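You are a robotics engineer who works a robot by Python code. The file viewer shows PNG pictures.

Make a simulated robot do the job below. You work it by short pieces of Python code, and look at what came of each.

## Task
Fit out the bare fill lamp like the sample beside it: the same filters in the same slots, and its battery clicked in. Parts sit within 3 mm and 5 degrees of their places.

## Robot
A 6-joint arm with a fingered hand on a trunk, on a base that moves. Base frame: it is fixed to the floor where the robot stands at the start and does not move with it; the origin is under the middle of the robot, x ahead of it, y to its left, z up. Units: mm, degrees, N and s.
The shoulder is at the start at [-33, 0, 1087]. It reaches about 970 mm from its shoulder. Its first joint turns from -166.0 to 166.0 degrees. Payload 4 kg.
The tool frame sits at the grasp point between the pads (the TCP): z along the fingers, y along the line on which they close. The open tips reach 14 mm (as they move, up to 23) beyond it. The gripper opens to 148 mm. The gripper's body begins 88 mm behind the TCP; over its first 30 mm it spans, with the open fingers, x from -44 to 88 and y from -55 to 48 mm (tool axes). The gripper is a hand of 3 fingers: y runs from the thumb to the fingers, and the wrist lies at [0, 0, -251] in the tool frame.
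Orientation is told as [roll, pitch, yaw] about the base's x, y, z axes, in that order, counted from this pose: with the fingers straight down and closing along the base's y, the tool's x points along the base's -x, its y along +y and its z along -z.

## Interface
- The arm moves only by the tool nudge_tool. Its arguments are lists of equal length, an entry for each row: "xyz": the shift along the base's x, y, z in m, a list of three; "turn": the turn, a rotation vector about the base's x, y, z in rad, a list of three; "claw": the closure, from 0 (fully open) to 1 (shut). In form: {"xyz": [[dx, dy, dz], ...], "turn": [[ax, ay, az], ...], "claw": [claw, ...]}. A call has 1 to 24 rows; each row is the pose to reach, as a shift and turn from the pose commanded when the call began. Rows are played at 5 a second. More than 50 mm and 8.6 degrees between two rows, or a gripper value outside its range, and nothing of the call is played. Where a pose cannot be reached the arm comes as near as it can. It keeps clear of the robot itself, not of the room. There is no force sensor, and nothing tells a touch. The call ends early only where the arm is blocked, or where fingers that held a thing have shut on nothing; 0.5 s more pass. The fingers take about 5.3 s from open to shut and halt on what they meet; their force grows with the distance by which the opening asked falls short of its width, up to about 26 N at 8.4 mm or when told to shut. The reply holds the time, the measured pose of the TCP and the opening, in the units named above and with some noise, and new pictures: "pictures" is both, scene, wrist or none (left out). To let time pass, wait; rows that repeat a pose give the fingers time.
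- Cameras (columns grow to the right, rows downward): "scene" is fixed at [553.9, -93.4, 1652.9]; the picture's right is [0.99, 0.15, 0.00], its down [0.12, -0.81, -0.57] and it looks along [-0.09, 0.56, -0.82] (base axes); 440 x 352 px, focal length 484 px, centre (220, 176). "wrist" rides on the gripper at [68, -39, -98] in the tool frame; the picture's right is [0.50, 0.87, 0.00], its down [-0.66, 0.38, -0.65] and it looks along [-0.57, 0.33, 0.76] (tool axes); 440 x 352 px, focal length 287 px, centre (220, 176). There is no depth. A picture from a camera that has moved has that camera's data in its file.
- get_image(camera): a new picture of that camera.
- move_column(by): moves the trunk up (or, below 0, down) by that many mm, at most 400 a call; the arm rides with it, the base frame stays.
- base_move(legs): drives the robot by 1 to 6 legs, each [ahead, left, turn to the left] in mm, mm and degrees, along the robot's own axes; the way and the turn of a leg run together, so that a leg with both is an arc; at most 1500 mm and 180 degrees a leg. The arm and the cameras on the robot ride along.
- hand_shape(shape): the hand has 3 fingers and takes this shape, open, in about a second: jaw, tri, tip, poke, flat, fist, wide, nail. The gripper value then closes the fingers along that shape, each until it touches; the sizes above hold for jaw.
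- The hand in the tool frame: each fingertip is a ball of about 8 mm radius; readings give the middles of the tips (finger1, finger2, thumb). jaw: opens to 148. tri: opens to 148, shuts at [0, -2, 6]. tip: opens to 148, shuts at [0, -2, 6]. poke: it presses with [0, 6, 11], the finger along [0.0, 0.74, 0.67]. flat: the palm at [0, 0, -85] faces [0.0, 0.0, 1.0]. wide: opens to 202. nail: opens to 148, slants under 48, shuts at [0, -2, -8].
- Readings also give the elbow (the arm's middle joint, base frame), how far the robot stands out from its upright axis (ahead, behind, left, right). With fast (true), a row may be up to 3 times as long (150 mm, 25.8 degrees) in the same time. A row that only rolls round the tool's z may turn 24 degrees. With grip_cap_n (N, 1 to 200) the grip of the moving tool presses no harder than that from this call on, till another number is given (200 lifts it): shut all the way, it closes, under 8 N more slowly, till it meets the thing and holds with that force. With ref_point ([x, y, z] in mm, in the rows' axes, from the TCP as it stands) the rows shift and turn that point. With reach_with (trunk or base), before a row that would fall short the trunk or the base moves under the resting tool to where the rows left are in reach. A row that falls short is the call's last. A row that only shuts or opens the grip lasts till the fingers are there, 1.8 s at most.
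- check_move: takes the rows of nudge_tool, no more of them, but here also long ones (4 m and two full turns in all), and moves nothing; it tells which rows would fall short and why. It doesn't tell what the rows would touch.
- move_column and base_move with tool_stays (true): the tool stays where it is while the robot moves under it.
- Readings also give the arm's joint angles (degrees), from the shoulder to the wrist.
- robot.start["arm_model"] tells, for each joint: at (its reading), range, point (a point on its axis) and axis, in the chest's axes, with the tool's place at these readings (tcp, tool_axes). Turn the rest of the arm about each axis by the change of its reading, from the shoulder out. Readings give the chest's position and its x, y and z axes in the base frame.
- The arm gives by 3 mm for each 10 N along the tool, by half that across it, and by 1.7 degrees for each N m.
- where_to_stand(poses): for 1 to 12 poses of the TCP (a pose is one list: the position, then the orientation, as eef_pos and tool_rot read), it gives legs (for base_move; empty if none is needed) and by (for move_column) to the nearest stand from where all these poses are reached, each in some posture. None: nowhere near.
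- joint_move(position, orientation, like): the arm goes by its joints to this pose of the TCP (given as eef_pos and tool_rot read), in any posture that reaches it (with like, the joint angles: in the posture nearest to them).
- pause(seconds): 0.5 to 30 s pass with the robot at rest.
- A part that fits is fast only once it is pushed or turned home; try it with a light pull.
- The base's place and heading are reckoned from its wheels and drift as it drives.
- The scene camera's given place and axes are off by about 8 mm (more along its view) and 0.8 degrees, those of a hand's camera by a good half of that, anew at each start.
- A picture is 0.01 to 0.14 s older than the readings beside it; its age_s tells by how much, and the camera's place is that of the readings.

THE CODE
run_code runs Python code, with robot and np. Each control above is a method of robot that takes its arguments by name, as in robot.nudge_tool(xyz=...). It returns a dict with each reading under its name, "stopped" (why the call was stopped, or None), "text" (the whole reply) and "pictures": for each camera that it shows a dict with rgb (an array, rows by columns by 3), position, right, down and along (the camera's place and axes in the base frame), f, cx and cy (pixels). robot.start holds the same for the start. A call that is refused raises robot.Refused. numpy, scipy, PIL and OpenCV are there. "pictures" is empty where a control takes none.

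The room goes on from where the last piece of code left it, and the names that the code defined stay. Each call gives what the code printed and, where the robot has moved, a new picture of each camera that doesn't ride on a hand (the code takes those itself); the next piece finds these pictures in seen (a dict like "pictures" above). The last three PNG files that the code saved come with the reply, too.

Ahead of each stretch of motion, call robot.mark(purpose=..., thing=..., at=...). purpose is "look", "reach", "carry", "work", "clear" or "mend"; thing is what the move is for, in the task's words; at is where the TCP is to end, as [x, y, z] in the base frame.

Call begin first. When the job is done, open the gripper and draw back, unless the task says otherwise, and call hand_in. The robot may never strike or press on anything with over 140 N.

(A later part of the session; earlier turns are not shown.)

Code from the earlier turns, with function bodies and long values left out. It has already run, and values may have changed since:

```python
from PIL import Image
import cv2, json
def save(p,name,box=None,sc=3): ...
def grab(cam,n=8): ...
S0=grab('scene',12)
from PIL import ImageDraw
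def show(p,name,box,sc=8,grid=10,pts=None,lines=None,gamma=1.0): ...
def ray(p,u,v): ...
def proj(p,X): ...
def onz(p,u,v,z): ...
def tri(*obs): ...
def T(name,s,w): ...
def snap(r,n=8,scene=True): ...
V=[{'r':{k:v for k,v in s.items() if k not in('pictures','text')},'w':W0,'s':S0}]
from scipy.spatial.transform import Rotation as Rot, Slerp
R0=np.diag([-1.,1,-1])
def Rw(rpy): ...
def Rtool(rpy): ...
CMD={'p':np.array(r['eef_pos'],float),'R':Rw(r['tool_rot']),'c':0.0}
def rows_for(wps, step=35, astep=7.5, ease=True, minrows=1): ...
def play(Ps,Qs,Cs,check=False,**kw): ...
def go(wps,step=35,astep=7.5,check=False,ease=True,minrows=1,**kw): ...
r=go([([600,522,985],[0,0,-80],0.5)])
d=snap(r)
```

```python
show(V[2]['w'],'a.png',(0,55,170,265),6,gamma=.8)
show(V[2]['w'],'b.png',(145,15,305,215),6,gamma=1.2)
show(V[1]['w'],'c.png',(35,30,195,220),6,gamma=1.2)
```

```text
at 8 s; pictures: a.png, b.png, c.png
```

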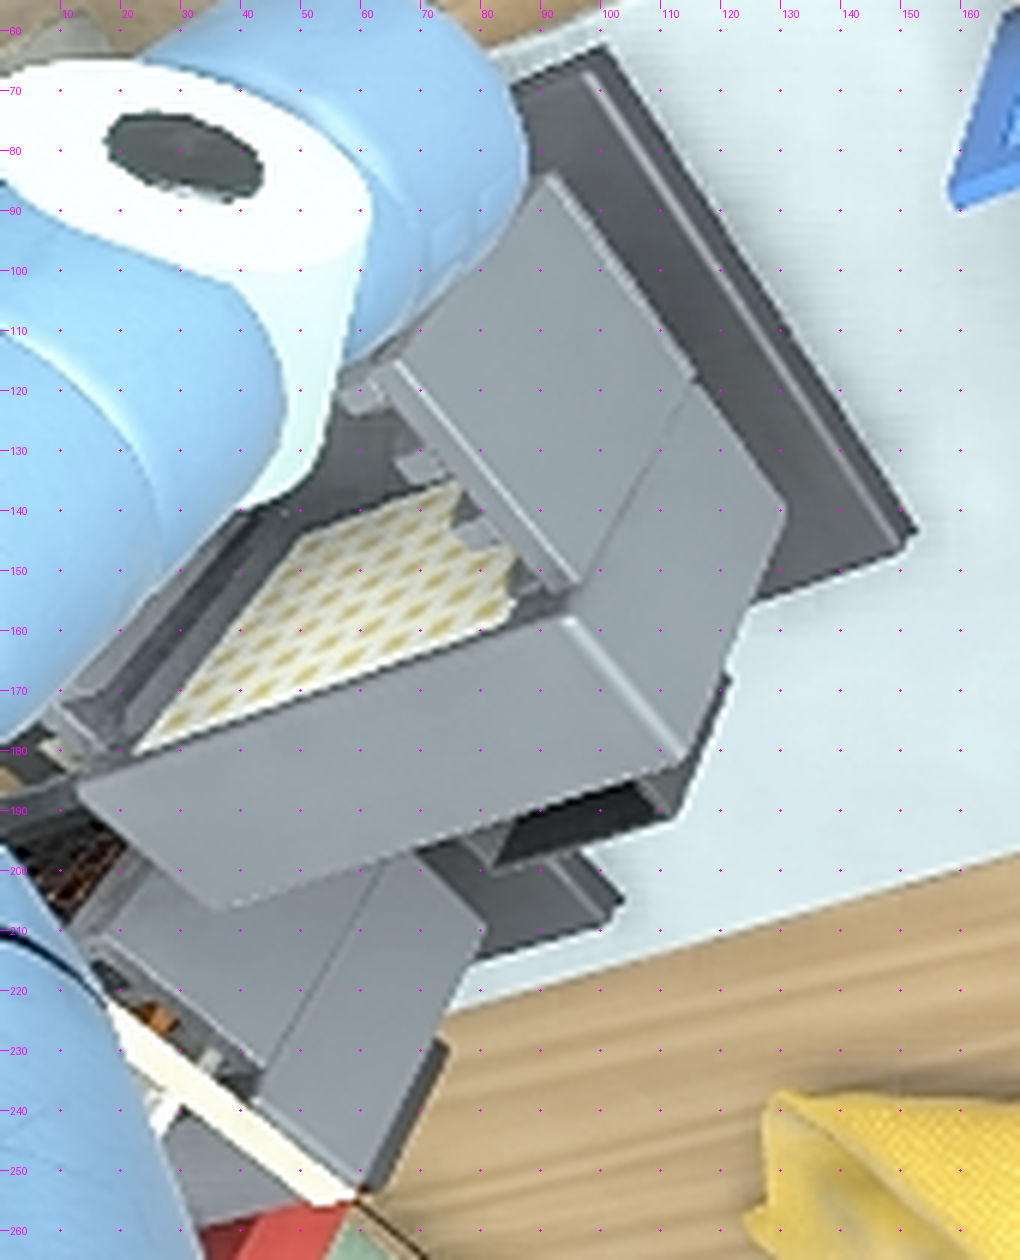

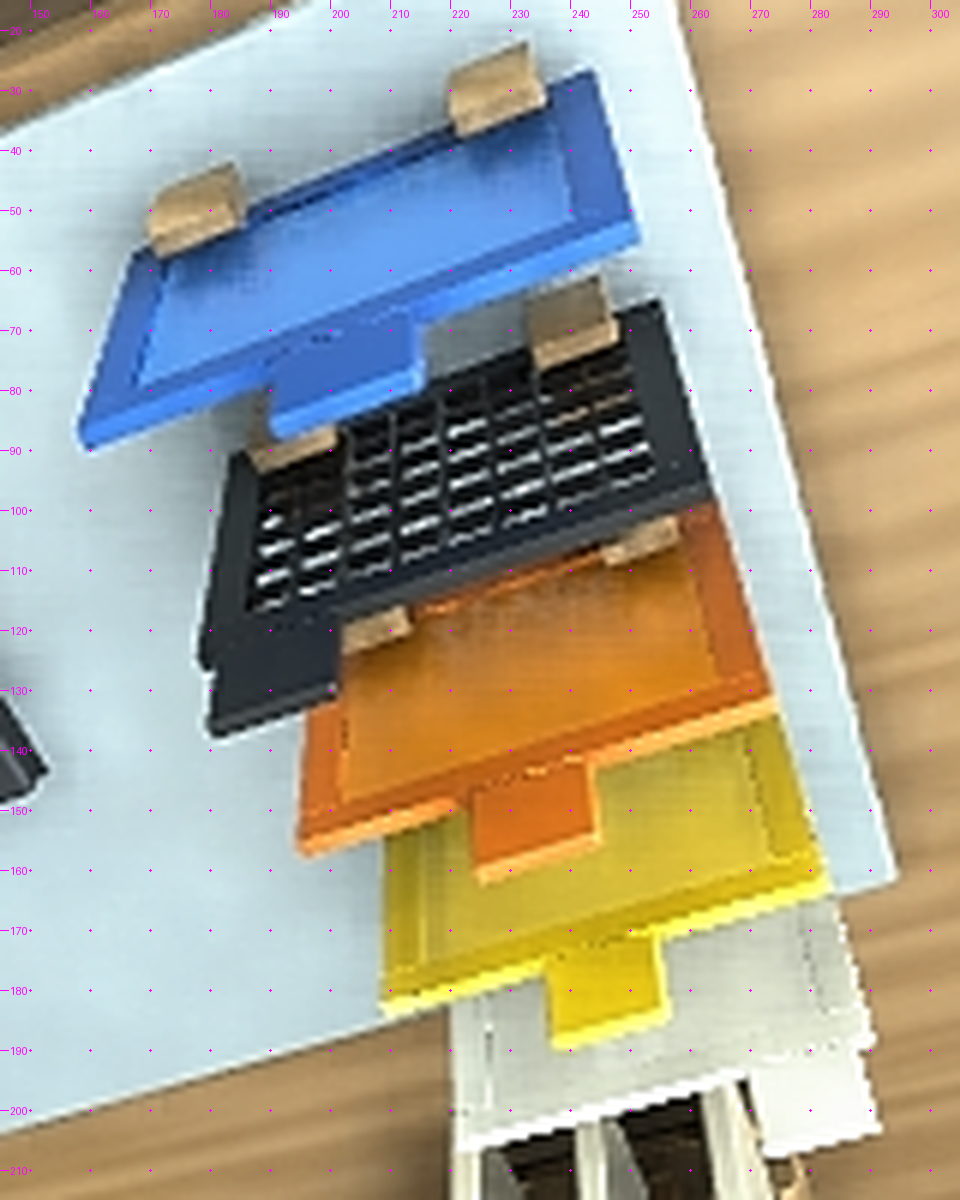

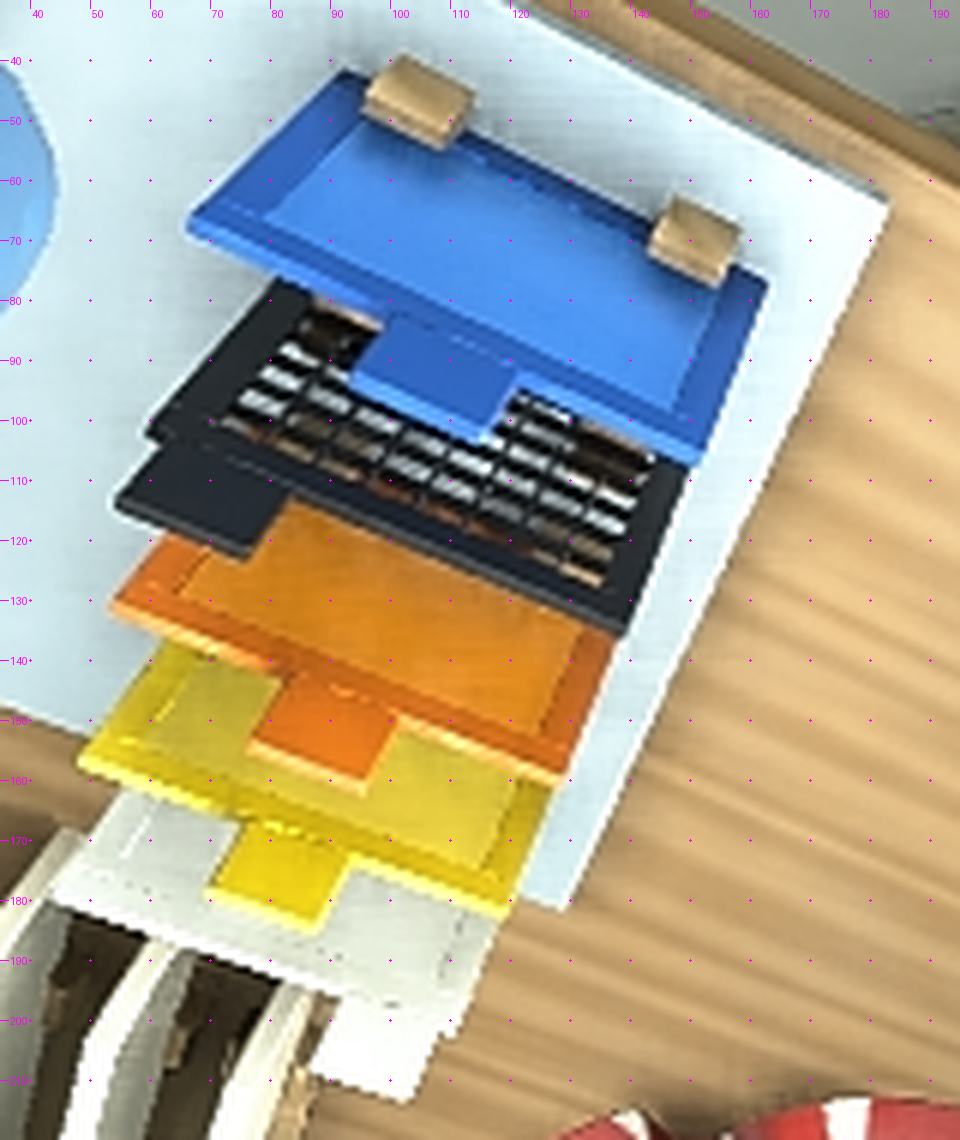

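```python
for d in V:
    Rt=Rtool(d['r']['tool_rot']); w=d['w']
    print(Rt.T@(w['position']-d['r']['eef_pos']), (Rt.T@w['right']).round(4).tolist(),(Rt.T@w['along']).round(4).tolist())
for i in range(4):
    q=robot.get_image(camera='wrist'); print(q['pictures']['wrist']['position'],q['pictures']['wrist']['along'].tolist(), [k for k in q])
def circ(p,X,R=8,n=36):
    d=X-p['position'];D=np.linalg.norm(d);d=d/D;a=np.cross(d,p['down']);a/=np.linalg.norm(a);b=np.cross(d,a)
    t=np.linspace(0,2*np.pi,n,endpoint=False); rr=R/np.sqrt(1-(R/D)**2)
    return proj(p,X+rr*(np.outer(np.cos(t),a)+np.outer(np.sin(t),b)))
def poly(c): return [(c[i],c[(i+1)%len(c)]) for i in range(len(c))]
d=V[3];Rt=Rtool(d['r']['tool_rot']);tips=np.array(d['r']['fingertips'])@Rt.T+d['r']['eef_pos']
show(d['w'],'a.png',(70,60,370,260),4,lines=sum([poly(circ(d['w'],t)) for t in tips],[]))
show(d['s'],'b.png',(255,80,345,160),10,lines=sum([poly(circ(d['s'],t)) for t in tips],[]))
```

```text
[ 67.9 -40.2 -98.7] [0.5011, 0.8654, 0.0002] [-0.566, 0.3276, 0.7566]
[ 67.38 -40.24 -98.4 ] [0.4997, 0.8663, -0.0005] [-0.5658, 0.3268, 0.7571]
[ 68.42 -38.15 -99.06] [0.4995, 0.8663, 0.0003] [-0.567, 0.3267, 0.7561]
[ 68.15 -38.05 -99.1 ] [0.4994, 0.8664, -0.0] [-0.5677, 0.3274, 0.7554]
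[ 552.5  583.7 1084.1] [0.4171, -0.5029, -0.7571] ['stopped', 'text', 'taken', 'pictures']
[ 552.5  583.7 1084.1] [0.4171, -0.5029, -0.7571] ['stopped', 'text', 'taken', 'pictures']
[ 552.5  583.7 1084.1] [0.4171, -0.5029, -0.7571] ['stopped', 'text', 'taken', 'pictures']
[ 552.5  583.7 1084.1] [0.4171, -0.5029, -0.7571] ['stopped', 'text', 'taken', 'pictures']
at 8 s; pictures: a.png, b.png
```

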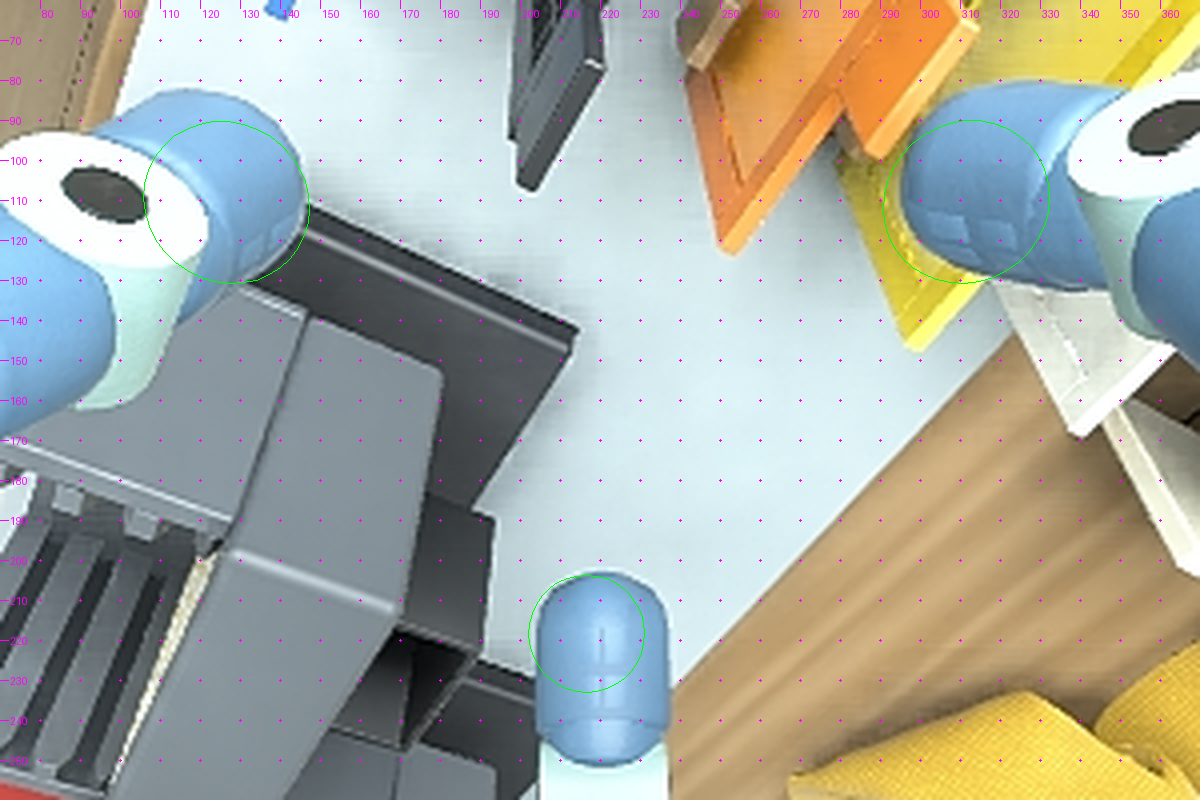

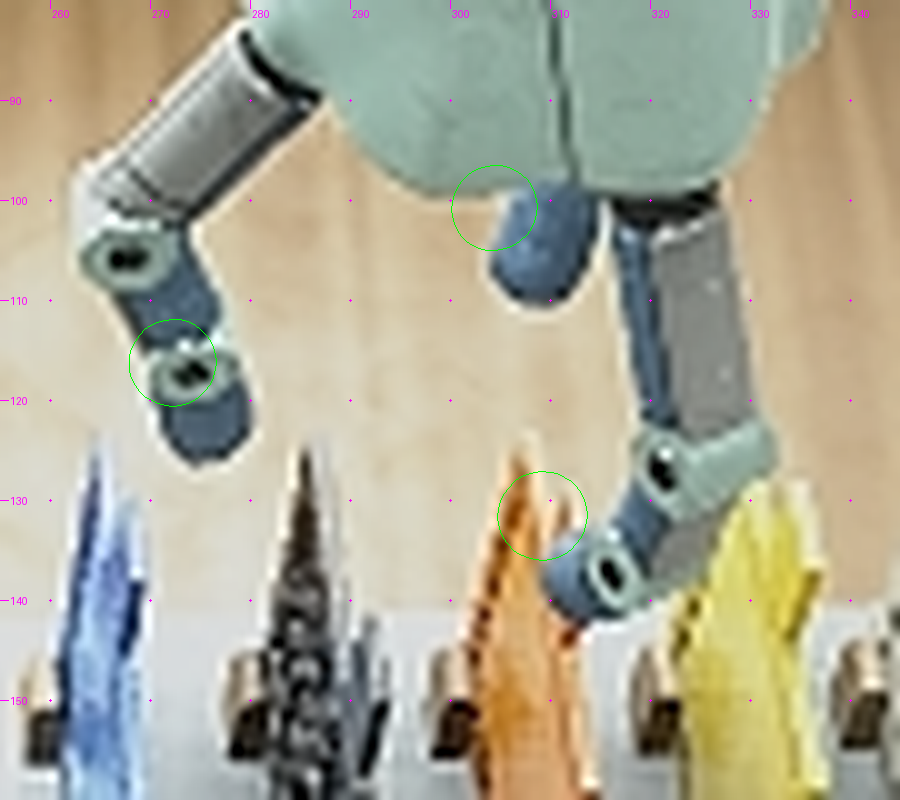

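```python
show(V[1]['s'],'a.png',(155,0,270,80),9)
show(V[2]['s'],'b.png',(215,25,325,105),9)
show(V[3]['w'],'c.png',(80,270,215,352),8,gamma=.9)
```

```text
at 8 s; pictures: a.png, b.png, c.png
```

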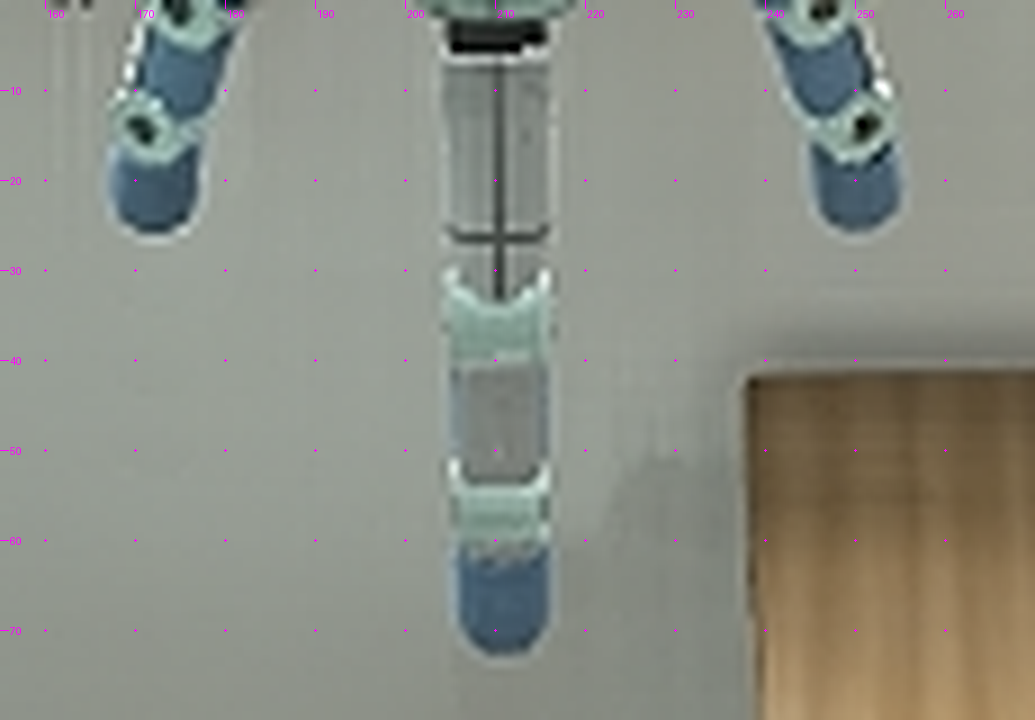

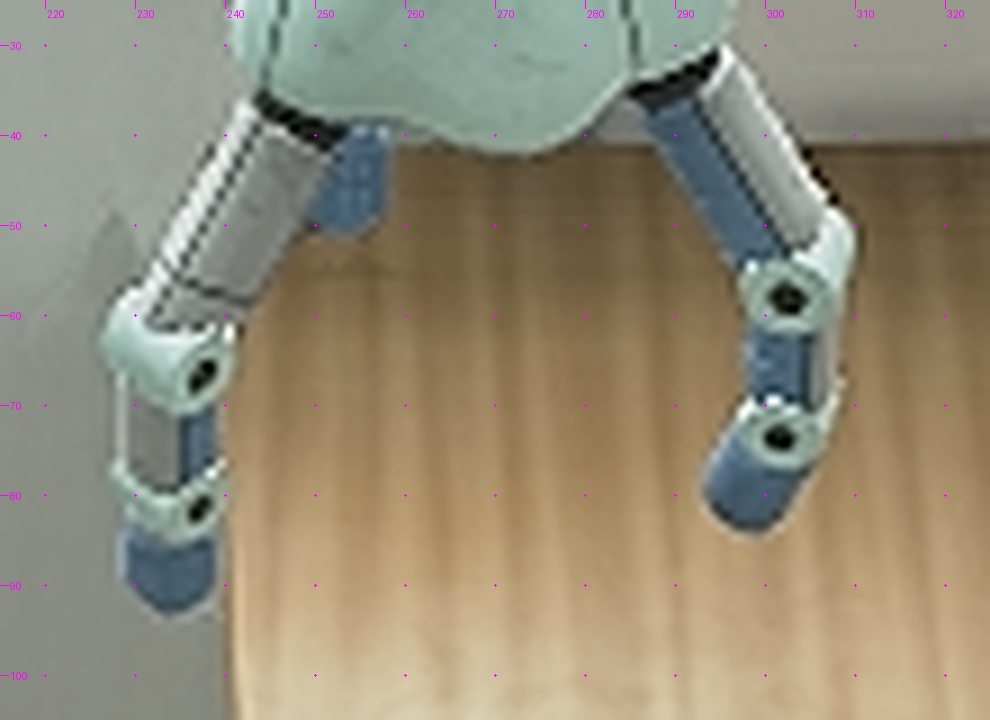

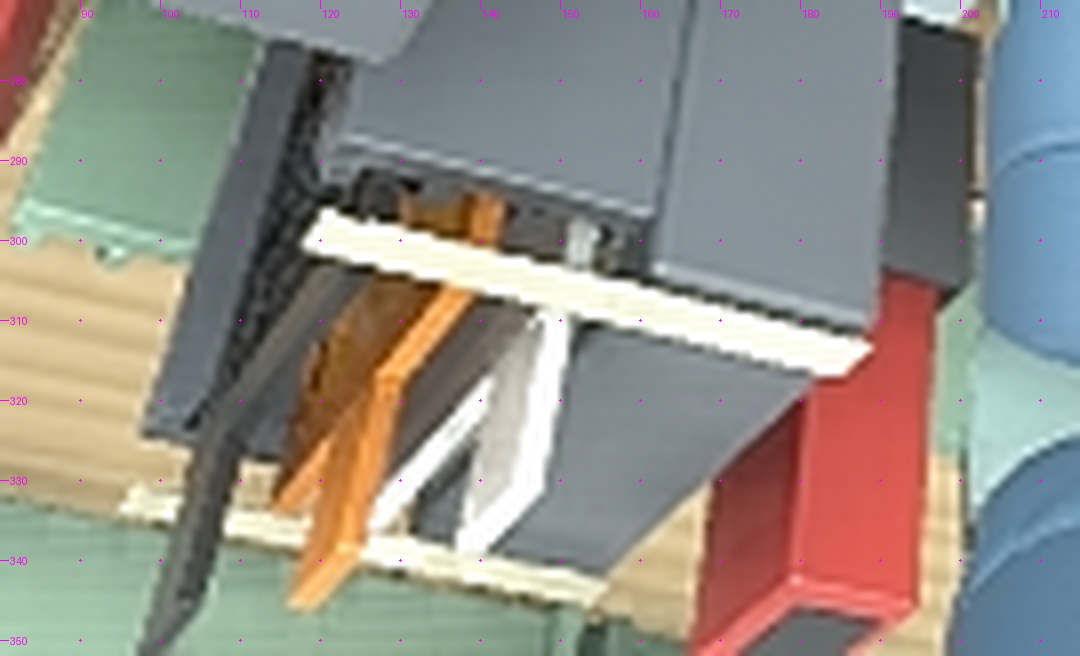

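```python
from scipy.optimize import least_squares
from scipy import ndimage as ndi
OBS={
3:dict(bl_nb=(141.2,65.3),gt_nb=(203.7,108.2),gt_fb=(221.5,77),or_nb=(253.8,124.2),ot_nb=(290.3,100.3),ot_fb=(315.2,67),ye_nb=(300,148.2),ye_fb=(398.8,38),wh_nb=(340.5,169.5),mat_fb=(424.3,36.5),base_fb=(214.8,142.5),pk_fb=(190.3,222.5),pk_nb=(171.3,248.5),pkb_fb=(193.7,189.7),body_nf=(93.3,268.8),body_nb=(128.7,278),bat_nb=(78,291),sb_fb=(194.7,345.5)),
2:dict(bl_nb=(159.7,90),bl_fb=(251.7,55.3),bt_nb=(191,88.3),bt_fb=(215.7,79.5),gt_nb=(180.8,138.3),gt_fb=(202,131.5),or_nb=(195.3,158),or_fb=(274.7,133.7),ot_nb=(224.7,162.5),ot_fb=(245.3,156),ye_nb=(209,184.3),ye_fb=(283.7,163.3),yt_nb=(237.5,190.3),yt_fb=(256.7,185),wh_nb=(221.3,207),wt_fb=(292,203.5),wt_nb=(273,208.3),mat_fb=(294.5,161.5),base_fb=(153,143.3),base_ff=(100.5,62.3),pk_fb=(112.3,191.5),pk_nb=(82,200),pkb_fb=(122,168),body_nf=(12.5,186.5),body_nb=(37,207),blb_ff=(243.7,26.7)),
1:dict(bl_nb=(66,68.7),bl_fb=(151,107.7),bt_nb=(93,93.7),bt_fb=(115.5,103.7),blb_ff=(163,77),blb_nf=(92.3,41.3),gt_nb=(53.8,114.7),gt_fb=(75.7,123.5),or_nb=(53.2,131.5),or_fb=(128,161.3),ot_nb=(76,155),ot_fb=(95.7,162.7),ye_nb=(47.7,157.7),ye_fb=(119.3,183.3),yt_nb=(69,179),yt_fb=(87.7,185.5),wh_nb=(42.7,179.7),wt_fb=(103.3,214),wt_nb=(86,208.5),mat_fb=(129,181.7),mat_ff=(183.3,64)),
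0:dict(mat_ff=(361.8,223.7),mat_nf=(142.5,167.5),blb_nf=(308,222),base_ff=(279,205.7),bl_fb=(360.7,264.7),or_fb=(334.3,287.7),wt_fb=(312.5,317),bat_nb=(149.5,236.3),bat_fb=(162,236.3),sb_fb=(156,309.7),sb_nb=(135.5,306.7)),
's':dict(mat_ff=(247.7,142.3),mat_nf=(262,350),pk_fb=(325,201.7),pk_nb=(329,223.7),body_nf=(297,232.5),body_nb=(317.5,232),ot_nb=(315,137.3),or_nb=(315,159),bl_nb=(269.7,160),bt_nb=(269.5,138),ye_nb=(337.5,158.7),yt_nb=(337.7,137),wh_nb=(360.3,158.5),wt_fb=(355,115.7),bl_fb=(265.7,123),bat_fb=(297.3,295.7),bat_nb=(303,307),sb_fb=(395.7,263.7),sb_nb=(401.2,287))}
STIP={1:[(172,21),(250.2,20.8),(211,67.5)],2:[(253.3,46.3),(298.2,79.3),(233.7,87.8)],3:[(308.7,106.2),(313.7,137.3),(275.5,121.7)]}
MP=np.array([68,-39.26,-98.7]); MR=np.array([[.5,.8660,0],[0,0,0],[-.5666,.3271,.7563]]); MR[2]/=np.linalg.norm(MR[2]); MR[0]/=np.linalg.norm(MR[0]); MR[1]=np.cross(MR[2],MR[0]); MR=MR.T  # cam->tool
def camR(p):
    U,_,Vt=np.linalg.svd(np.stack([p['right'],p['down'],p['along']],1)); return U@Vt
def mk(p,R,t): return dict(p,position=t,right=R[:,0],down=R[:,1],along=R[:,2])
def corr(p,x):
    R=camR(p); return mk(p,R@Rot.from_rotvec(np.radians(x[3:6])).as_matrix(),p['position']+R@x[:3])
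def toolpose(p):
    R=camR(p)@MR.T; return R,p['position']-R@MP
for d in V: 
    R,t=toolpose(d['w']); print(t,Rot.from_matrix(R@R0).as_euler('xyz',degrees=True),d['r']['eef_pos'])
def dot(p,u,v,r=20):
    g=p['rgb'].astype(float).mean(2); m=g<110; lab,_=ndi.label(m); l=lab[int(v),int(u)]; yy,xx=np.nonzero(lab==l); return (xx.mean()+.5,yy.mean()+.5)
DOTS={3:[dot(V[3]['w'],96,108),dot(V[3]['w'],363,92)],2:[dot(V[2]['w'],31,81),dot(V[2]['w'],419,71)]}
print(DOTS)
# silhouette points on the tips' ends (finger1, finger2, thumb)
SIL={3:[[(295.3,105),(298,94),(298.5,119)],[(220.5,203),(209,208),(232,208)],[(146.2,106),(141,92),(142.5,120)]],
     2:[[(351,80)],[(221,228)],[(88,82)]]}
def BA(usetips=True,verbose=True):
    names=sorted({k for o in OBS.values() for k in o}); names=[n for n in names if sum(n in o for o in OBS.values())>1]
    views=[k for k in OBS if k!='s']
    P0=np.array([tri(*[((S0 if k=='s' else V[k]['w']),*o[n]) for k,o in OBS.items() if n in o])[0] for n in names])
    dk=list(DOTS)
    x0=np.r_[np.zeros(12+6*len(views)),P0.ravel(),10.,8.,0.,np.ravel([[np.hypot(*V[k]['r']['fingertips'][0][:2]),-8] for k in dk])]
    def unpack(x):
        i=12+6*len(views); return x[:6],x[6:12],dict(zip(views,x[12:i].reshape(-1,6))),dict(zip(names,x[i:i+3*len(names)].reshape(-1,3))),x[i+3*len(names):]
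    def f(x,rep=False):
        h,sc,dv,P,e=unpack(x); res=[h[:3]/3,h[3:]/.4,sc[:3]/np.array([7,7,12]),sc[3:]/.7,[(e[1]-8)/.7,e[2]/1.]]
        Sc=corr(S0,sc); C={'s':Sc}; TP={}
        for k in views:
            res+=[dv[k][:3]/(5 if k==0 else .4),dv[k][3:]/(.5 if k==0 else .06)]
            w=corr(V[k]['w'],dv[k]); TP[k]=toolpose(w); C[k]=corr(w,h)
        for k,o in OBS.items():
            ns=[n for n in o if n in P]
            if not ns: continue
            e_=proj(C[k],np.array([P[n] for n in ns]))-np.array([o[n] for n in ns]); res.append(e_.ravel()/.4)
            if rep: print(k,'rms',np.sqrt((e_**2).mean()).round(2),{n:q.round(1).tolist() for n,q in zip(ns,e_) if np.abs(q).max()>.7})
        for k,o in STIP.items():
            R,t=TP[k]; e_=proj(Sc,(np.array(V[k]['r']['fingertips'])+[0,0,e[2]])@R.T+t)-np.array(o); res.append(e_.ravel()/.5)
            if rep: print('stip',k,e_.ravel())
        for j,k in enumerate(dk):
            R,t=TP[k]; rr,z=e[3+2*j:5+2*j]; w=e[0]
            X=np.array([[w,-rr,z],[rr*.866+w*.5,rr*.5-w*.866,z]])@R.T+t
            e_=proj(C[k],X)-np.array(DOTS[k]); res.append(e_.ravel()/.7)
            if rep: print('dots',k,e_.ravel())
        for k,o in SIL.items():
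            R,t=TP[k]; tp=np.array(V[k]['r']['fingertips'])@R.T+t; e_=[]
            for X,pts in zip(tp,o):
                for q in pts:
                    oo,dd=ray(C[k],*q); e_.append(np.linalg.norm(np.cross(X-oo,dd))-e[1])
            res.append(np.array(e_)/(.6 if usetips else 60))
            if rep: print('sil',k,np.array(e_))
        if rep: return C,TP
        return np.concatenate(res)
    sol=least_squares(f,x0,loss='soft_l1',f_scale=2); h,sc,dv,P,e=unpack(sol.x)
    C,TP=f(sol.x,True); sd=np.sqrt(np.diag(np.linalg.inv(sol.jac.T@sol.jac))); sh,ssc,_,sP,_=unpack(sd)
    print('h',h,sh);print('sc',sc,ssc);print('e',e);print(dv)
    if verbose:
        for n in names: print(n,P[n],sP[n])
    return h,sc,P,C,TP
_=BA(False,False)
H,SC,PT,CAM,TP=BA()
```

```text
[ 312.43  146.31 1099.87] [-0.02  0.01  0.07] [312.4, 147.2, 1099.9]
[ 424.07  596.08 1099.41] [-0.01  0.07  9.38] [423.4, 597.0, 1099.8]
[ 522.59  561.14 1064.87] [ -0.01   0.19 -39.93] [522.2, 560.1, 1064.5]
[602.52 523.33 985.3 ] [ -0.26  -0.07 -80.04] [601.3, 523.1, 984.8]
{3: [(np.float64(96.52358490566037), np.float64(108.7122641509434)), (np.float64(362.3811881188119), np.float64(91.79702970297029))], 2: [(np.float64(30.799242424242426), np.float64(80.73484848484848)), (np.float64(419.16789667896677), np.float64(71.45571955719558))]}
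3 rms 0.17 {}
2 rms 0.21 {}
1 rms 0.19 {}
0 rms 0.3 {}
s rms 0.17 {}
stip 1 [-0.45  0.73 -0.93  0.22  0.16  0.05]
stip 2 [-0.21 -0.18  0.07 -1.01  0.3   0.19]
stip 3 [-0.09  0.12  0.22 -0.27  1.16  0.02]
dots 3 [-3.32 -3.43 -2.25  8.72]
dots 2 [ 2.13 -1.16  1.99  0.98]
sil 3 [ 2.38  1.1   4.08 -2.87  0.43 -3.27 -2.3  -3.4   0.59]
sil 2 [ 2.78 -1.82 -0.19]
h [-1.8   5.56  3.44  0.26 -0.34  0.94] [0.91 1.37 1.13 0.14 0.16 0.14]
sc [-13.81   2.88   4.57   0.84   0.45  -0.02] [3.48 3.46 3.11 0.23 0.23 0.16]
e [  6.78   8.     0.    51.36 -17.94  68.41 -18.26]
{3: array([-0.32, -0.12,  0.33,  0.06,  0.03, -0.02]), 2: array([-0.01, -0.23, -0.33, -0.01, -0.02, -0.05]), 1: array([-0.22,  0.87,  0.22, -0.05, -0.04, -0.  ]), 0: array([ 6.76, -1.24, -2.22,  0.15, -0.04,  0.37])}
3 rms 0.14 {}
2 rms 0.18 {}
1 rms 0.2 {}
0 rms 0.28 {}
s rms 0.15 {}
stip 1 [ 0.3   0.3  -0.49  0.28 -0.24  0.11]
stip 2 [ 0.45 -0.31 -0.04 -0.63  0.11  0.16]
stip 3 [-0.12  0.15 -0.53 -0.09  0.82 -0.17]
dots 3 [-4.42 -2.63 -2.52  3.69]
dots 2 [ 2.68  1.21  1.94 -1.39]
sil 3 [-0.12  0.48  0.04 -0.24 -1.03  1.   -0.77 -0.34 -0.22]
sil 2 [0.29 0.1  0.96]
h [ 0.    2.51  3.12  0.24  0.08 -0.1 ] [0.   0.5  0.79 0.13 0.09 0.16]
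sc [-2.33 -2.81 -0.77  0.38 -0.21 -0.58] [3.06 3.3  2.84 0.21 0.19 0.15]
e [ 64.61   8.07  -0.04  37.28 -98.02  37.27 -98.02]
{3: array([-0.25, -0.17,  0.17,  0.05,  0.  ,  0.02]), 2: array([-0.19,  0.  , -0.26, -0.04, -0.02, -0.04]), 1: array([-0.04,  0.43,  0.33, -0.01,  0.01, -0.  ]), 0: array([ 0.81,  2.29, -1.61,  0.24, -0.26,  0.49])}
base_fb [667.04 436.17 810.62] [1.71 1.65 3.35]
base_ff [543.63 411.7  811.76] [0.8  0.87 1.54]
bat_fb [630.37 217.21 901.67] [1.27 1.29 1.66]
bat_nb [640.18 199.27 902.17] [1.14 1.22 1.24]
bl_fb [539.83 587.64 890.54] [0.67 0.54 1.42]
bl_nb [558.02 493.96 889.92] [0.51 0.51 1.07]
blb_ff [533.94 586.1  811.86] [1.34 0.67 3.92]
blb_nf [552.03 492.69 811.83] [1.   0.7  1.84]
body_nb [653.39 322.49 932.94] [0.9  0.99 1.05]
body_nf [619.4  315.45 933.12] [0.85 0.95 1.04]
bt_fb [548.68 552.76 910.98] [1.3  0.49 2.63]
bt_nb [551.83 529.45 913.44] [0.65 0.48 1.24]
gt_fb [598.06 529.43 913.25] [0.63 0.53 1.26]
gt_nb [602.48 506.37 913.28] [0.65 0.57 1.21]
mat_fb [736.82 641.31 810.72] [3.11 1.29 4.19]
mat_ff [504.08 598.02 807.53] [0.88 0.87 1.94]
mat_nf [587.25 148.39 808.71] [1.42 1.47 2.17]
or_fb [627.59 604.28 891.36] [1.17 0.7  1.67]
or_nb [646.65 510.21 889.61] [0.76 0.6  1.19]
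ot_fb [635.48 569.55 914.57] [1.02 0.56 1.7 ]
ot_nb [640.98 546.16 913.38] [0.75 0.55 1.16]
pk_fb [667.35 402.02 906.31] [0.83 0.84 1.09]
pk_nb [676.01 357.08 906.37] [0.91 0.92 1.12]
pkb_fb [667.7  401.4  860.15] [1.51 1.72 2.44]
sb_fb [773.82 272.69 953.91] [1.24 1.2  1.19]
sb_nb [780.67 235.15 953.76] [1.5  1.38 1.65]
wh_nb [735.55 526.53 889.73] [1.11 0.76 1.26]
wt_fb [719.39 618.26 913.52] [1.19 0.87 1.35]
wt_nb [721.03 593.99 916.3 ] [7.75 1.12 6.66]
ye_fb [672.41 612.97 890.29] [1.74 0.81 2.56]
ye_nb [690.91 518.55 890.07] [0.94 0.67 1.23]
yt_fb [681.21 577.81 912.62] [5.16 0.76 5.2 ]
yt_nb [685.42 554.32 913.07] [1.03 0.7  1.25]
at 8 s; pictures: none, as the robot has not moved
```

```python
def BA(tipw=.7,verbose=True):
    names=sorted({k for o in OBS.values() for k in o}); names=[n for n in names if sum(n in o for o in OBS.values())>1]
    views=[k for k in OBS if k!='s']
    P0=np.array([tri(*[((S0 if k=='s' else V[k]['w']),*o[n]) for k,o in OBS.items() if n in o])[0] for n in names])
    x0=np.r_[np.zeros(12+6*len(views)),P0.ravel(),8.,0.]
    def unpack(x):
        i=12+6*len(views); return x[:6],x[6:12],dict(zip(views,x[12:i].reshape(-1,6))),dict(zip(names,x[i:i+3*len(names)].reshape(-1,3))),x[i+3*len(names):]
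    def f(x,rep=False):
        h,sc,dv,P,e=unpack(x); res=[h[:3]/3,h[3:]/.35,sc[:3]/np.array([6,6,10]),sc[3:]/.6,[(e[0]-8)/.7,e[1]/1.]]
        Sc=corr(S0,sc); C={'s':Sc}; TP={}
        for k in views:
            res+=[dv[k][:3]/(5 if k==0 else .4),dv[k][3:]/(.5 if k==0 else .06)]
            w=corr(V[k]['w'],dv[k]); TP[k]=toolpose(w); C[k]=corr(w,h)
        for k,o in OBS.items():
            ns=[n for n in o if n in P]
            if not ns: continue
            e_=proj(C[k],np.array([P[n] for n in ns]))-np.array([o[n] for n in ns]); res.append(e_.ravel()/.35)
            if rep: print(k,'rms',np.sqrt((e_**2).mean()).round(2),{n:q.round(1).tolist() for n,q in zip(ns,e_) if np.abs(q).max()>.7})
        for k,o in STIP.items():
            R,t=TP[k]; e_=proj(Sc,(np.array(V[k]['r']['fingertips'])+[0,0,e[1]])@R.T+t)-np.array(o); res.append(e_.ravel()/.5)
            if rep: print('stip',k,e_.ravel())
        for k,o in SIL.items():
            R,t=TP[k]; tp=np.array(V[k]['r']['fingertips'])@R.T+t; e_=[]
            for X,pts in zip(tp,o):
                for q in pts:
                    oo,dd=ray(C[k],*q); e_.append(np.linalg.norm(np.cross(X-oo,dd))-e[0])
            res.append(np.array(e_)/tipw)
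            if rep: print('sil',k,np.array(e_))
        if rep: return C,TP
        return np.concatenate(res)
    sol=least_squares(f,x0,loss='soft_l1',f_scale=2); h,sc,dv,P,e=unpack(sol.x)
    C,TP=f(sol.x,True); sd=np.sqrt(np.diag(np.linalg.inv(sol.jac.T@sol.jac))); sh,ssc,_,sP,_=unpack(sd)
    print('h',h,sh);print('sc',sc,ssc);print('e',e);print(dv)
    for n in names:
        if verbose or n in('gt_nb','gt_fb','body_nf','mat_ff'): print(n,P[n],sP[n])
    return h,sc,P,C,TP
_=BA(60,False)
H,SC,PT,CAM,TP=BA(1.0)
```

```text
3 rms 0.13 {}
2 rms 0.18 {}
1 rms 0.19 {}
0 rms 0.27 {}
s rms 0.15 {}
stip 1 [ 0.22  0.4  -0.5   0.34 -0.39  0.16]
stip 2 [ 0.48 -0.33  0.02 -0.7   0.06  0.13]
stip 3 [ 0.14  0.14 -0.27 -0.09  1.01 -0.15]
sil 3 [ 1.04  1.34  1.19 -0.48 -0.35  0.11 -1.7  -1.26 -0.56]
sil 2 [1.42 0.03 0.23]
h [-1.36  2.96  3.43  0.31  0.2  -0.1 ] [0.83 1.28 1.07 0.12 0.16 0.17]
sc [-0.64 -1.78  0.56  0.46 -0.32 -0.56] [3.27 3.12 2.94 0.21 0.21 0.16]
e [ 8.   -0.03]
{3: array([-0.14, -0.15,  0.15,  0.05,  0.02,  0.01]), 2: array([-0.15, -0.06, -0.29, -0.04, -0.01, -0.04]), 1: array([-0.11,  0.33,  0.25, -0.  , -0.01,  0.01]), 0: array([ 1.71,  2.96, -1.2 ,  0.23, -0.28,  0.56])}
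body_nf [619.11 315.69 933.28] [0.93 0.99 1.59]
gt_fb [597.34 528.99 914.39] [0.76 0.7  1.89]
gt_nb [601.77 506.07 914.35] [0.76 0.7  1.85]
mat_ff [503.64 597.19 809.18] [0.91 0.95 2.35]
3 rms 0.14 {}
2 rms 0.18 {}
1 rms 0.19 {}
0 rms 0.27 {}
s rms 0.15 {}
stip 1 [ 0.33  0.36 -0.46  0.32 -0.29  0.13]
stip 2 [ 0.46 -0.31 -0.05 -0.66  0.07  0.14]
stip 3 [-0.04  0.14 -0.47 -0.1   0.87 -0.17]
sil 3 [ 0.21  0.75  0.3  -0.28 -0.85  0.76 -1.11 -0.64 -0.43]
sil 2 [0.6  0.12 0.67]
h [-0.5   2.59  3.23  0.27  0.15 -0.13] [0.51 0.64 0.84 0.12 0.14 0.15]
sc [-1.13 -2.44 -0.66  0.41 -0.29 -0.58] [3.01 3.05 2.8  0.19 0.19 0.15]
e [ 8.09 -0.1 ]
{3: array([-0.22, -0.18,  0.16,  0.06,  0.01,  0.01]), 2: array([-0.19, -0.02, -0.29, -0.05, -0.02, -0.04]), 1: array([-0.07,  0.41,  0.32, -0.01, -0.  ,  0.  ]), 0: array([ 1.1 ,  2.79, -1.61,  0.26, -0.3 ,  0.54])}
base_fb [666.93 436.31 810.61] [1.55 1.52 3.03]
base_ff [543.55 411.79 811.94] [0.76 0.85 1.52]
bat_fb [630.45 217.41 901.55] [1.23 1.26 1.59]
bat_nb [640.34 199.53 901.92] [1.15 1.23 1.29]
bl_fb [539.59 587.45 890.88] [0.67 0.56 1.41]
bl_nb [557.88 493.93 890.15] [0.52 0.53 1.13]
blb_ff [533.66 585.94 812.29] [1.23 0.67 3.53]
blb_nf [551.87 492.66 812.12] [0.93 0.69 1.78]
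body_nb [653.4  322.65 932.82] [0.89 1.   1.11]
body_nf [619.44 315.59 933.01] [0.84 0.95 1.09]
bt_fb [548.36 552.63 911.49] [1.19 0.5  2.43]
bt_nb [551.65 529.35 913.71] [0.63 0.49 1.24]
gt_fb [597.78 529.39 913.54] [0.65 0.56 1.29]
gt_nb [602.22 506.38 913.55] [0.66 0.59 1.24]
mat_fb [736.79 641.53 810.37] [2.81 1.36 3.8 ]
mat_ff [503.81 597.79 808.01] [0.85 0.84 1.88]
mat_nf [587.28 148.62 808.57] [1.39 1.44 2.03]
or_fb [627.31 604.19 891.49] [1.1  0.74 1.61]
or_nb [646.41 510.24 889.73] [0.75 0.64 1.22]
ot_fb [635.1  569.47 914.83] [1.   0.61 1.64]
ot_nb [640.68 546.12 913.52] [0.75 0.6  1.19]
pk_fb [667.24 402.14 906.28] [0.82 0.85 1.14]
pk_nb [675.96 357.25 906.29] [0.89 0.94 1.16]
pkb_fb [667.59 401.57 860.17] [1.38 1.58 2.24]
sb_fb [773.85 272.91 953.67] [1.24 1.22 1.22]
sb_nb [780.74 235.4  953.48] [1.45 1.38 1.6 ]
wh_nb [735.3  526.62 889.72] [1.06 0.83 1.28]
wt_fb [719.12 618.27 913.5 ] [1.13 0.93 1.35]
wt_nb [721.29 594.07 915.81] [6.92 1.14 5.98]
ye_fb [672.09 612.93 890.35] [1.61 0.85 2.36]
ye_nb [690.66 518.61 890.11] [0.91 0.73 1.25]
yt_fb [681.1  577.81 912.49] [4.57 0.81 4.64]
yt_nb [685.18 554.34 913.09] [0.98 0.75 1.27]
at 8 s; pictures: none, as the robot has not moved
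```

```python
def frame(a): a=np.radians(a); return np.array([[np.cos(a),-np.sin(a),0],[np.sin(a),np.cos(a),0],[0,0,1]])
FL=frame(11.2); OL=np.array([590,365,0.])
L=lambda X:(np.array(X)-OL)@FL
for n,a,b in [('r1b',(69.7,182),(59,124)),('r2f',(83,186),(65.7,131.7)),('r2b',(89.5,188.8),(68.7,135.7)),('r3f',(101,192.7),(75,143)),('r3b',(107.3,195.3),(78.3,147)),('r4f',(118.7,199),(84.5,154))]:
    X,e=tri((CAM[3],*a),(CAM[2],*b)); print(n,L(X),e)
for n in('body_nf','body_nb','pk_fb','pk_nb','pkb_fb','base_fb','base_ff'): print(n,L(PT[n]))
def ortho(p,O,ex,ey,xr,yr,sc=8,gamma=1,grid=10):
    xs=np.arange(xr[0],xr[1],1/sc)+.5/sc; ys=np.arange(yr[1],yr[0],-1/sc)-.5/sc
    X=np.array(O)+xs[None,:,None]*ex+ys[:,None,None]*ey; uv=(proj(p,X)-.5).astype(np.float32)
    a=cv2.remap(p['rgb'],uv[...,0],uv[...,1],cv2.INTER_CUBIC); a=(255*(a/255.)**gamma).astype(np.uint8)
    im=Image.fromarray(a); d=ImageDraw.Draw(im)
    for x in range(int(np.ceil(xr[0]/grid))*grid,int(xr[1]),grid):
        d.text(((x-xr[0])*sc+2,0),str(x),fill=(255,0,255))
        for y in range(int(np.ceil(yr[0]/grid))*grid,int(yr[1]),grid):
            a_,b_=(x-xr[0])*sc,(yr[1]-y)*sc; d.ellipse([a_-1,b_-1,a_+1,b_+1],fill=(255,0,255))
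    for y in range(int(np.ceil(yr[0]/grid))*grid,int(yr[1]),grid): d.text((0,(yr[1]-y)*sc-5),str(y),fill=(255,0,255))
    return im
def hcat(ims,name):
    o=Image.new('RGB',(sum(i.width+6 for i in ims),max(i.height for i in ims)));x=0
    for i in ims:o.paste(i,(x,0));x+=i.width+6
    o.save(name)
EZ=np.array([0,0,1.])
hcat([ortho(CAM[k],OL+EZ*925,FL[:,0],FL[:,1],(-30,35),(-65,65),7,.8) for k in(3,2,'s')],'a.png')
for n,s_,w0,w3 in [('s_ot_nb',(348.3,283),(146.5,288.3),(119,346.3)),('s_ot_fb',(345.3,267.7),(160.3,290.7),(130.3,317.5)),('s_wt_nb',(352,266),(164,295.5),(140,340))]:
    print(n,*tri((CAM['s'],*s_),(CAM[0],*w0),(CAM[3],*w3)))
```

```text
r1b [-22.28  40.4  924.9 ] [array([0., 0.]), array([ 0., -0.])]
r2f [-12.9   39.87 923.9 ] [array([0. , 0.2]), array([ 0.1, -0.1])]
r2b [ -8.04  39.21 923.7 ] [array([0., 0.]), array([ 0., -0.])]
r3f [  0.71  40.13 924.6 ] [array([0. , 0.2]), array([ 0.1, -0.1])]
r3b [  5.65  40.37 925.1 ] [array([0. , 0.1]), array([ 0. , -0.1])]
r4f [ 14.43  41.49 926.  ] [array([0. , 0.3]), array([ 0.1, -0.2])]
body_nf [ 19.28 -54.18 933.01]
body_nb [ 53.97 -53.86 932.82]
pk_fb [ 82.99  21.43 906.28]
pk_nb [ 82.82 -24.3  906.29]
pkb_fb [ 83.21  20.8  860.17]
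base_fb [ 89.32  55.01 810.61]
base_ff [-36.47  54.92 811.94]
s_ot_nb [699.7 227.  958.5] [array([-0.1, -0.3]), array([-0.4,  0.3]), array([ 0. , -0.7])]
s_ot_fb [697.4 255.4 946.8] [array([-0.,  1.]), array([ 3.4, -5. ]), array([1.4, 9.1])]
s_wt_nb [706.8 259.4 958.3] [array([ 1. , -1.8]), array([-1.3, -0.4]), array([-1.3, -1.4])]
at 8 s; pictures: a.png
```

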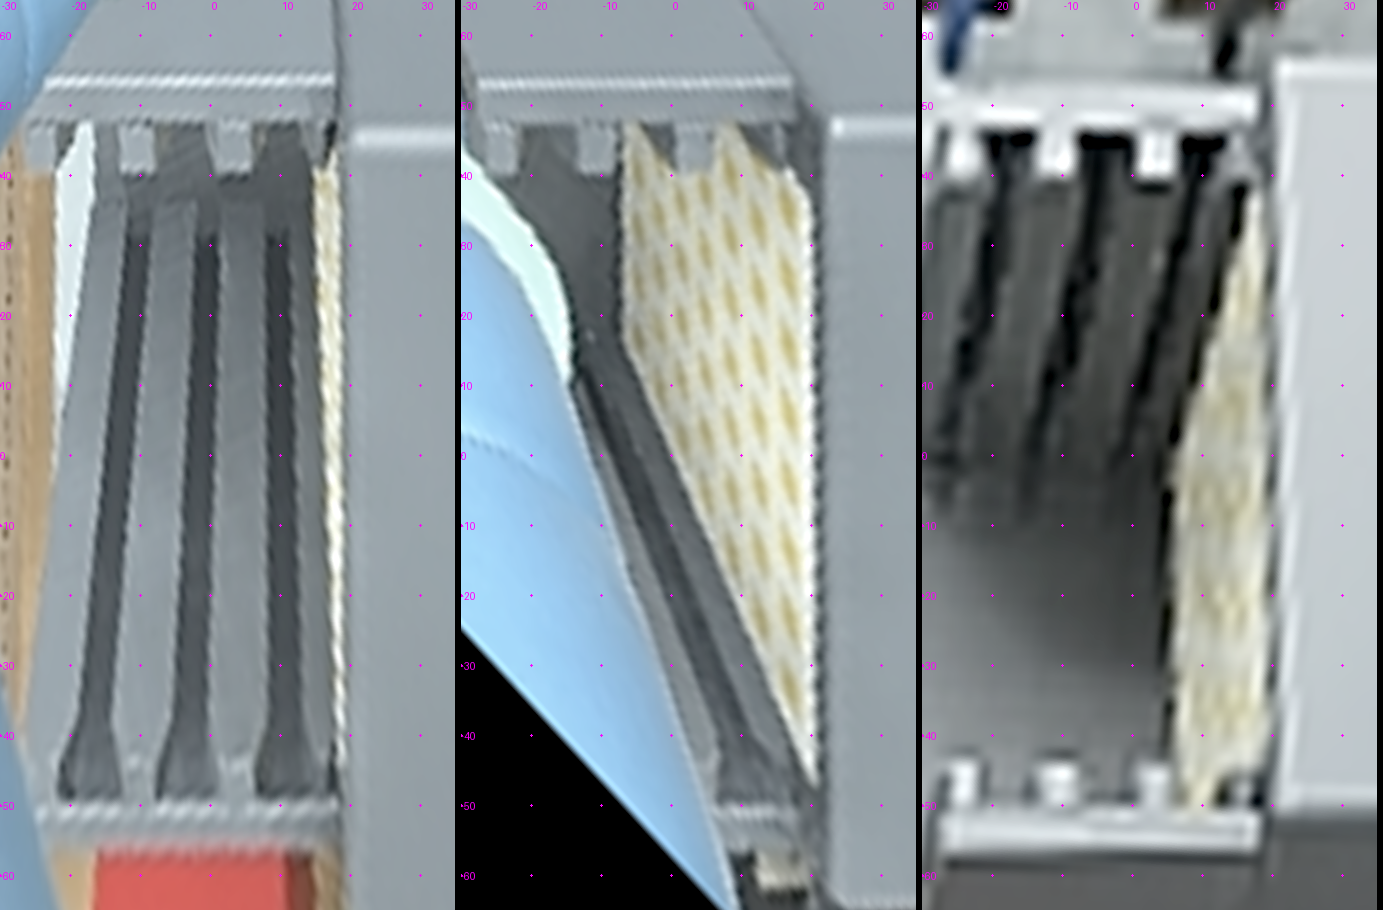

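```python
CMD['p']=CMD['p']+[2.3,1.0,0]
FR=frame(10.44)
tab=(PT['gt_fb']+PT['gt_nb'])/2-1.75*FR[:,0]
G=tab+4.2*FR[:,0]; G[2]=909.5; print(G)
robot.mark(purpose='reach',thing='grid filter',at=G.tolist())
r=go([(G+[0,0,28],[0,0,-79.6],.78),(G,None,None)],step=9)
def wc(d): return corr(d['w'],H)
def scn(d): return corr(d['s'],SC)
def pose(d):
    R,t=toolpose(d['w']); print('tool',t,Rot.from_matrix(R@R0).as_euler('xyz',degrees=True)); return R,t
d=snap(r); pose(d); show(d['w'],'w.png',(80,0,380,260),4,grid=20); save(d['s'],'s.png',(230,70,380,220),6)
```

```text
[602.41 518.33 909.5 ]
rows 10 cmd [602.41 518.33 909.5 ] [  0.    0.  -79.6] | stopped None
{'clock': 10.4, 'eef_pos': [600.9, 517.5, 909.7], 'tool_rot': [-0.2, 0.0, -79.9], 'opening': 31.3, 'fingertips': [[20.5, 11.7, 6.0], [-20.7, 12.3, 6.1], [1.0, -24.4, 6.5]], 'joint angles': [-4.6, 24.2, 0.0, 101.8, -1.0, 45.0, 4.5], 'chest position': [79.4, 391.6, 1092.2], 'robot x, y, heading': [141.3, 401.5, 9.4]}
tool [600.93 516.86 909.82] [ -0.23   0.02 -79.94]
at 10 s; pictures: scene, w.png, s.png
```

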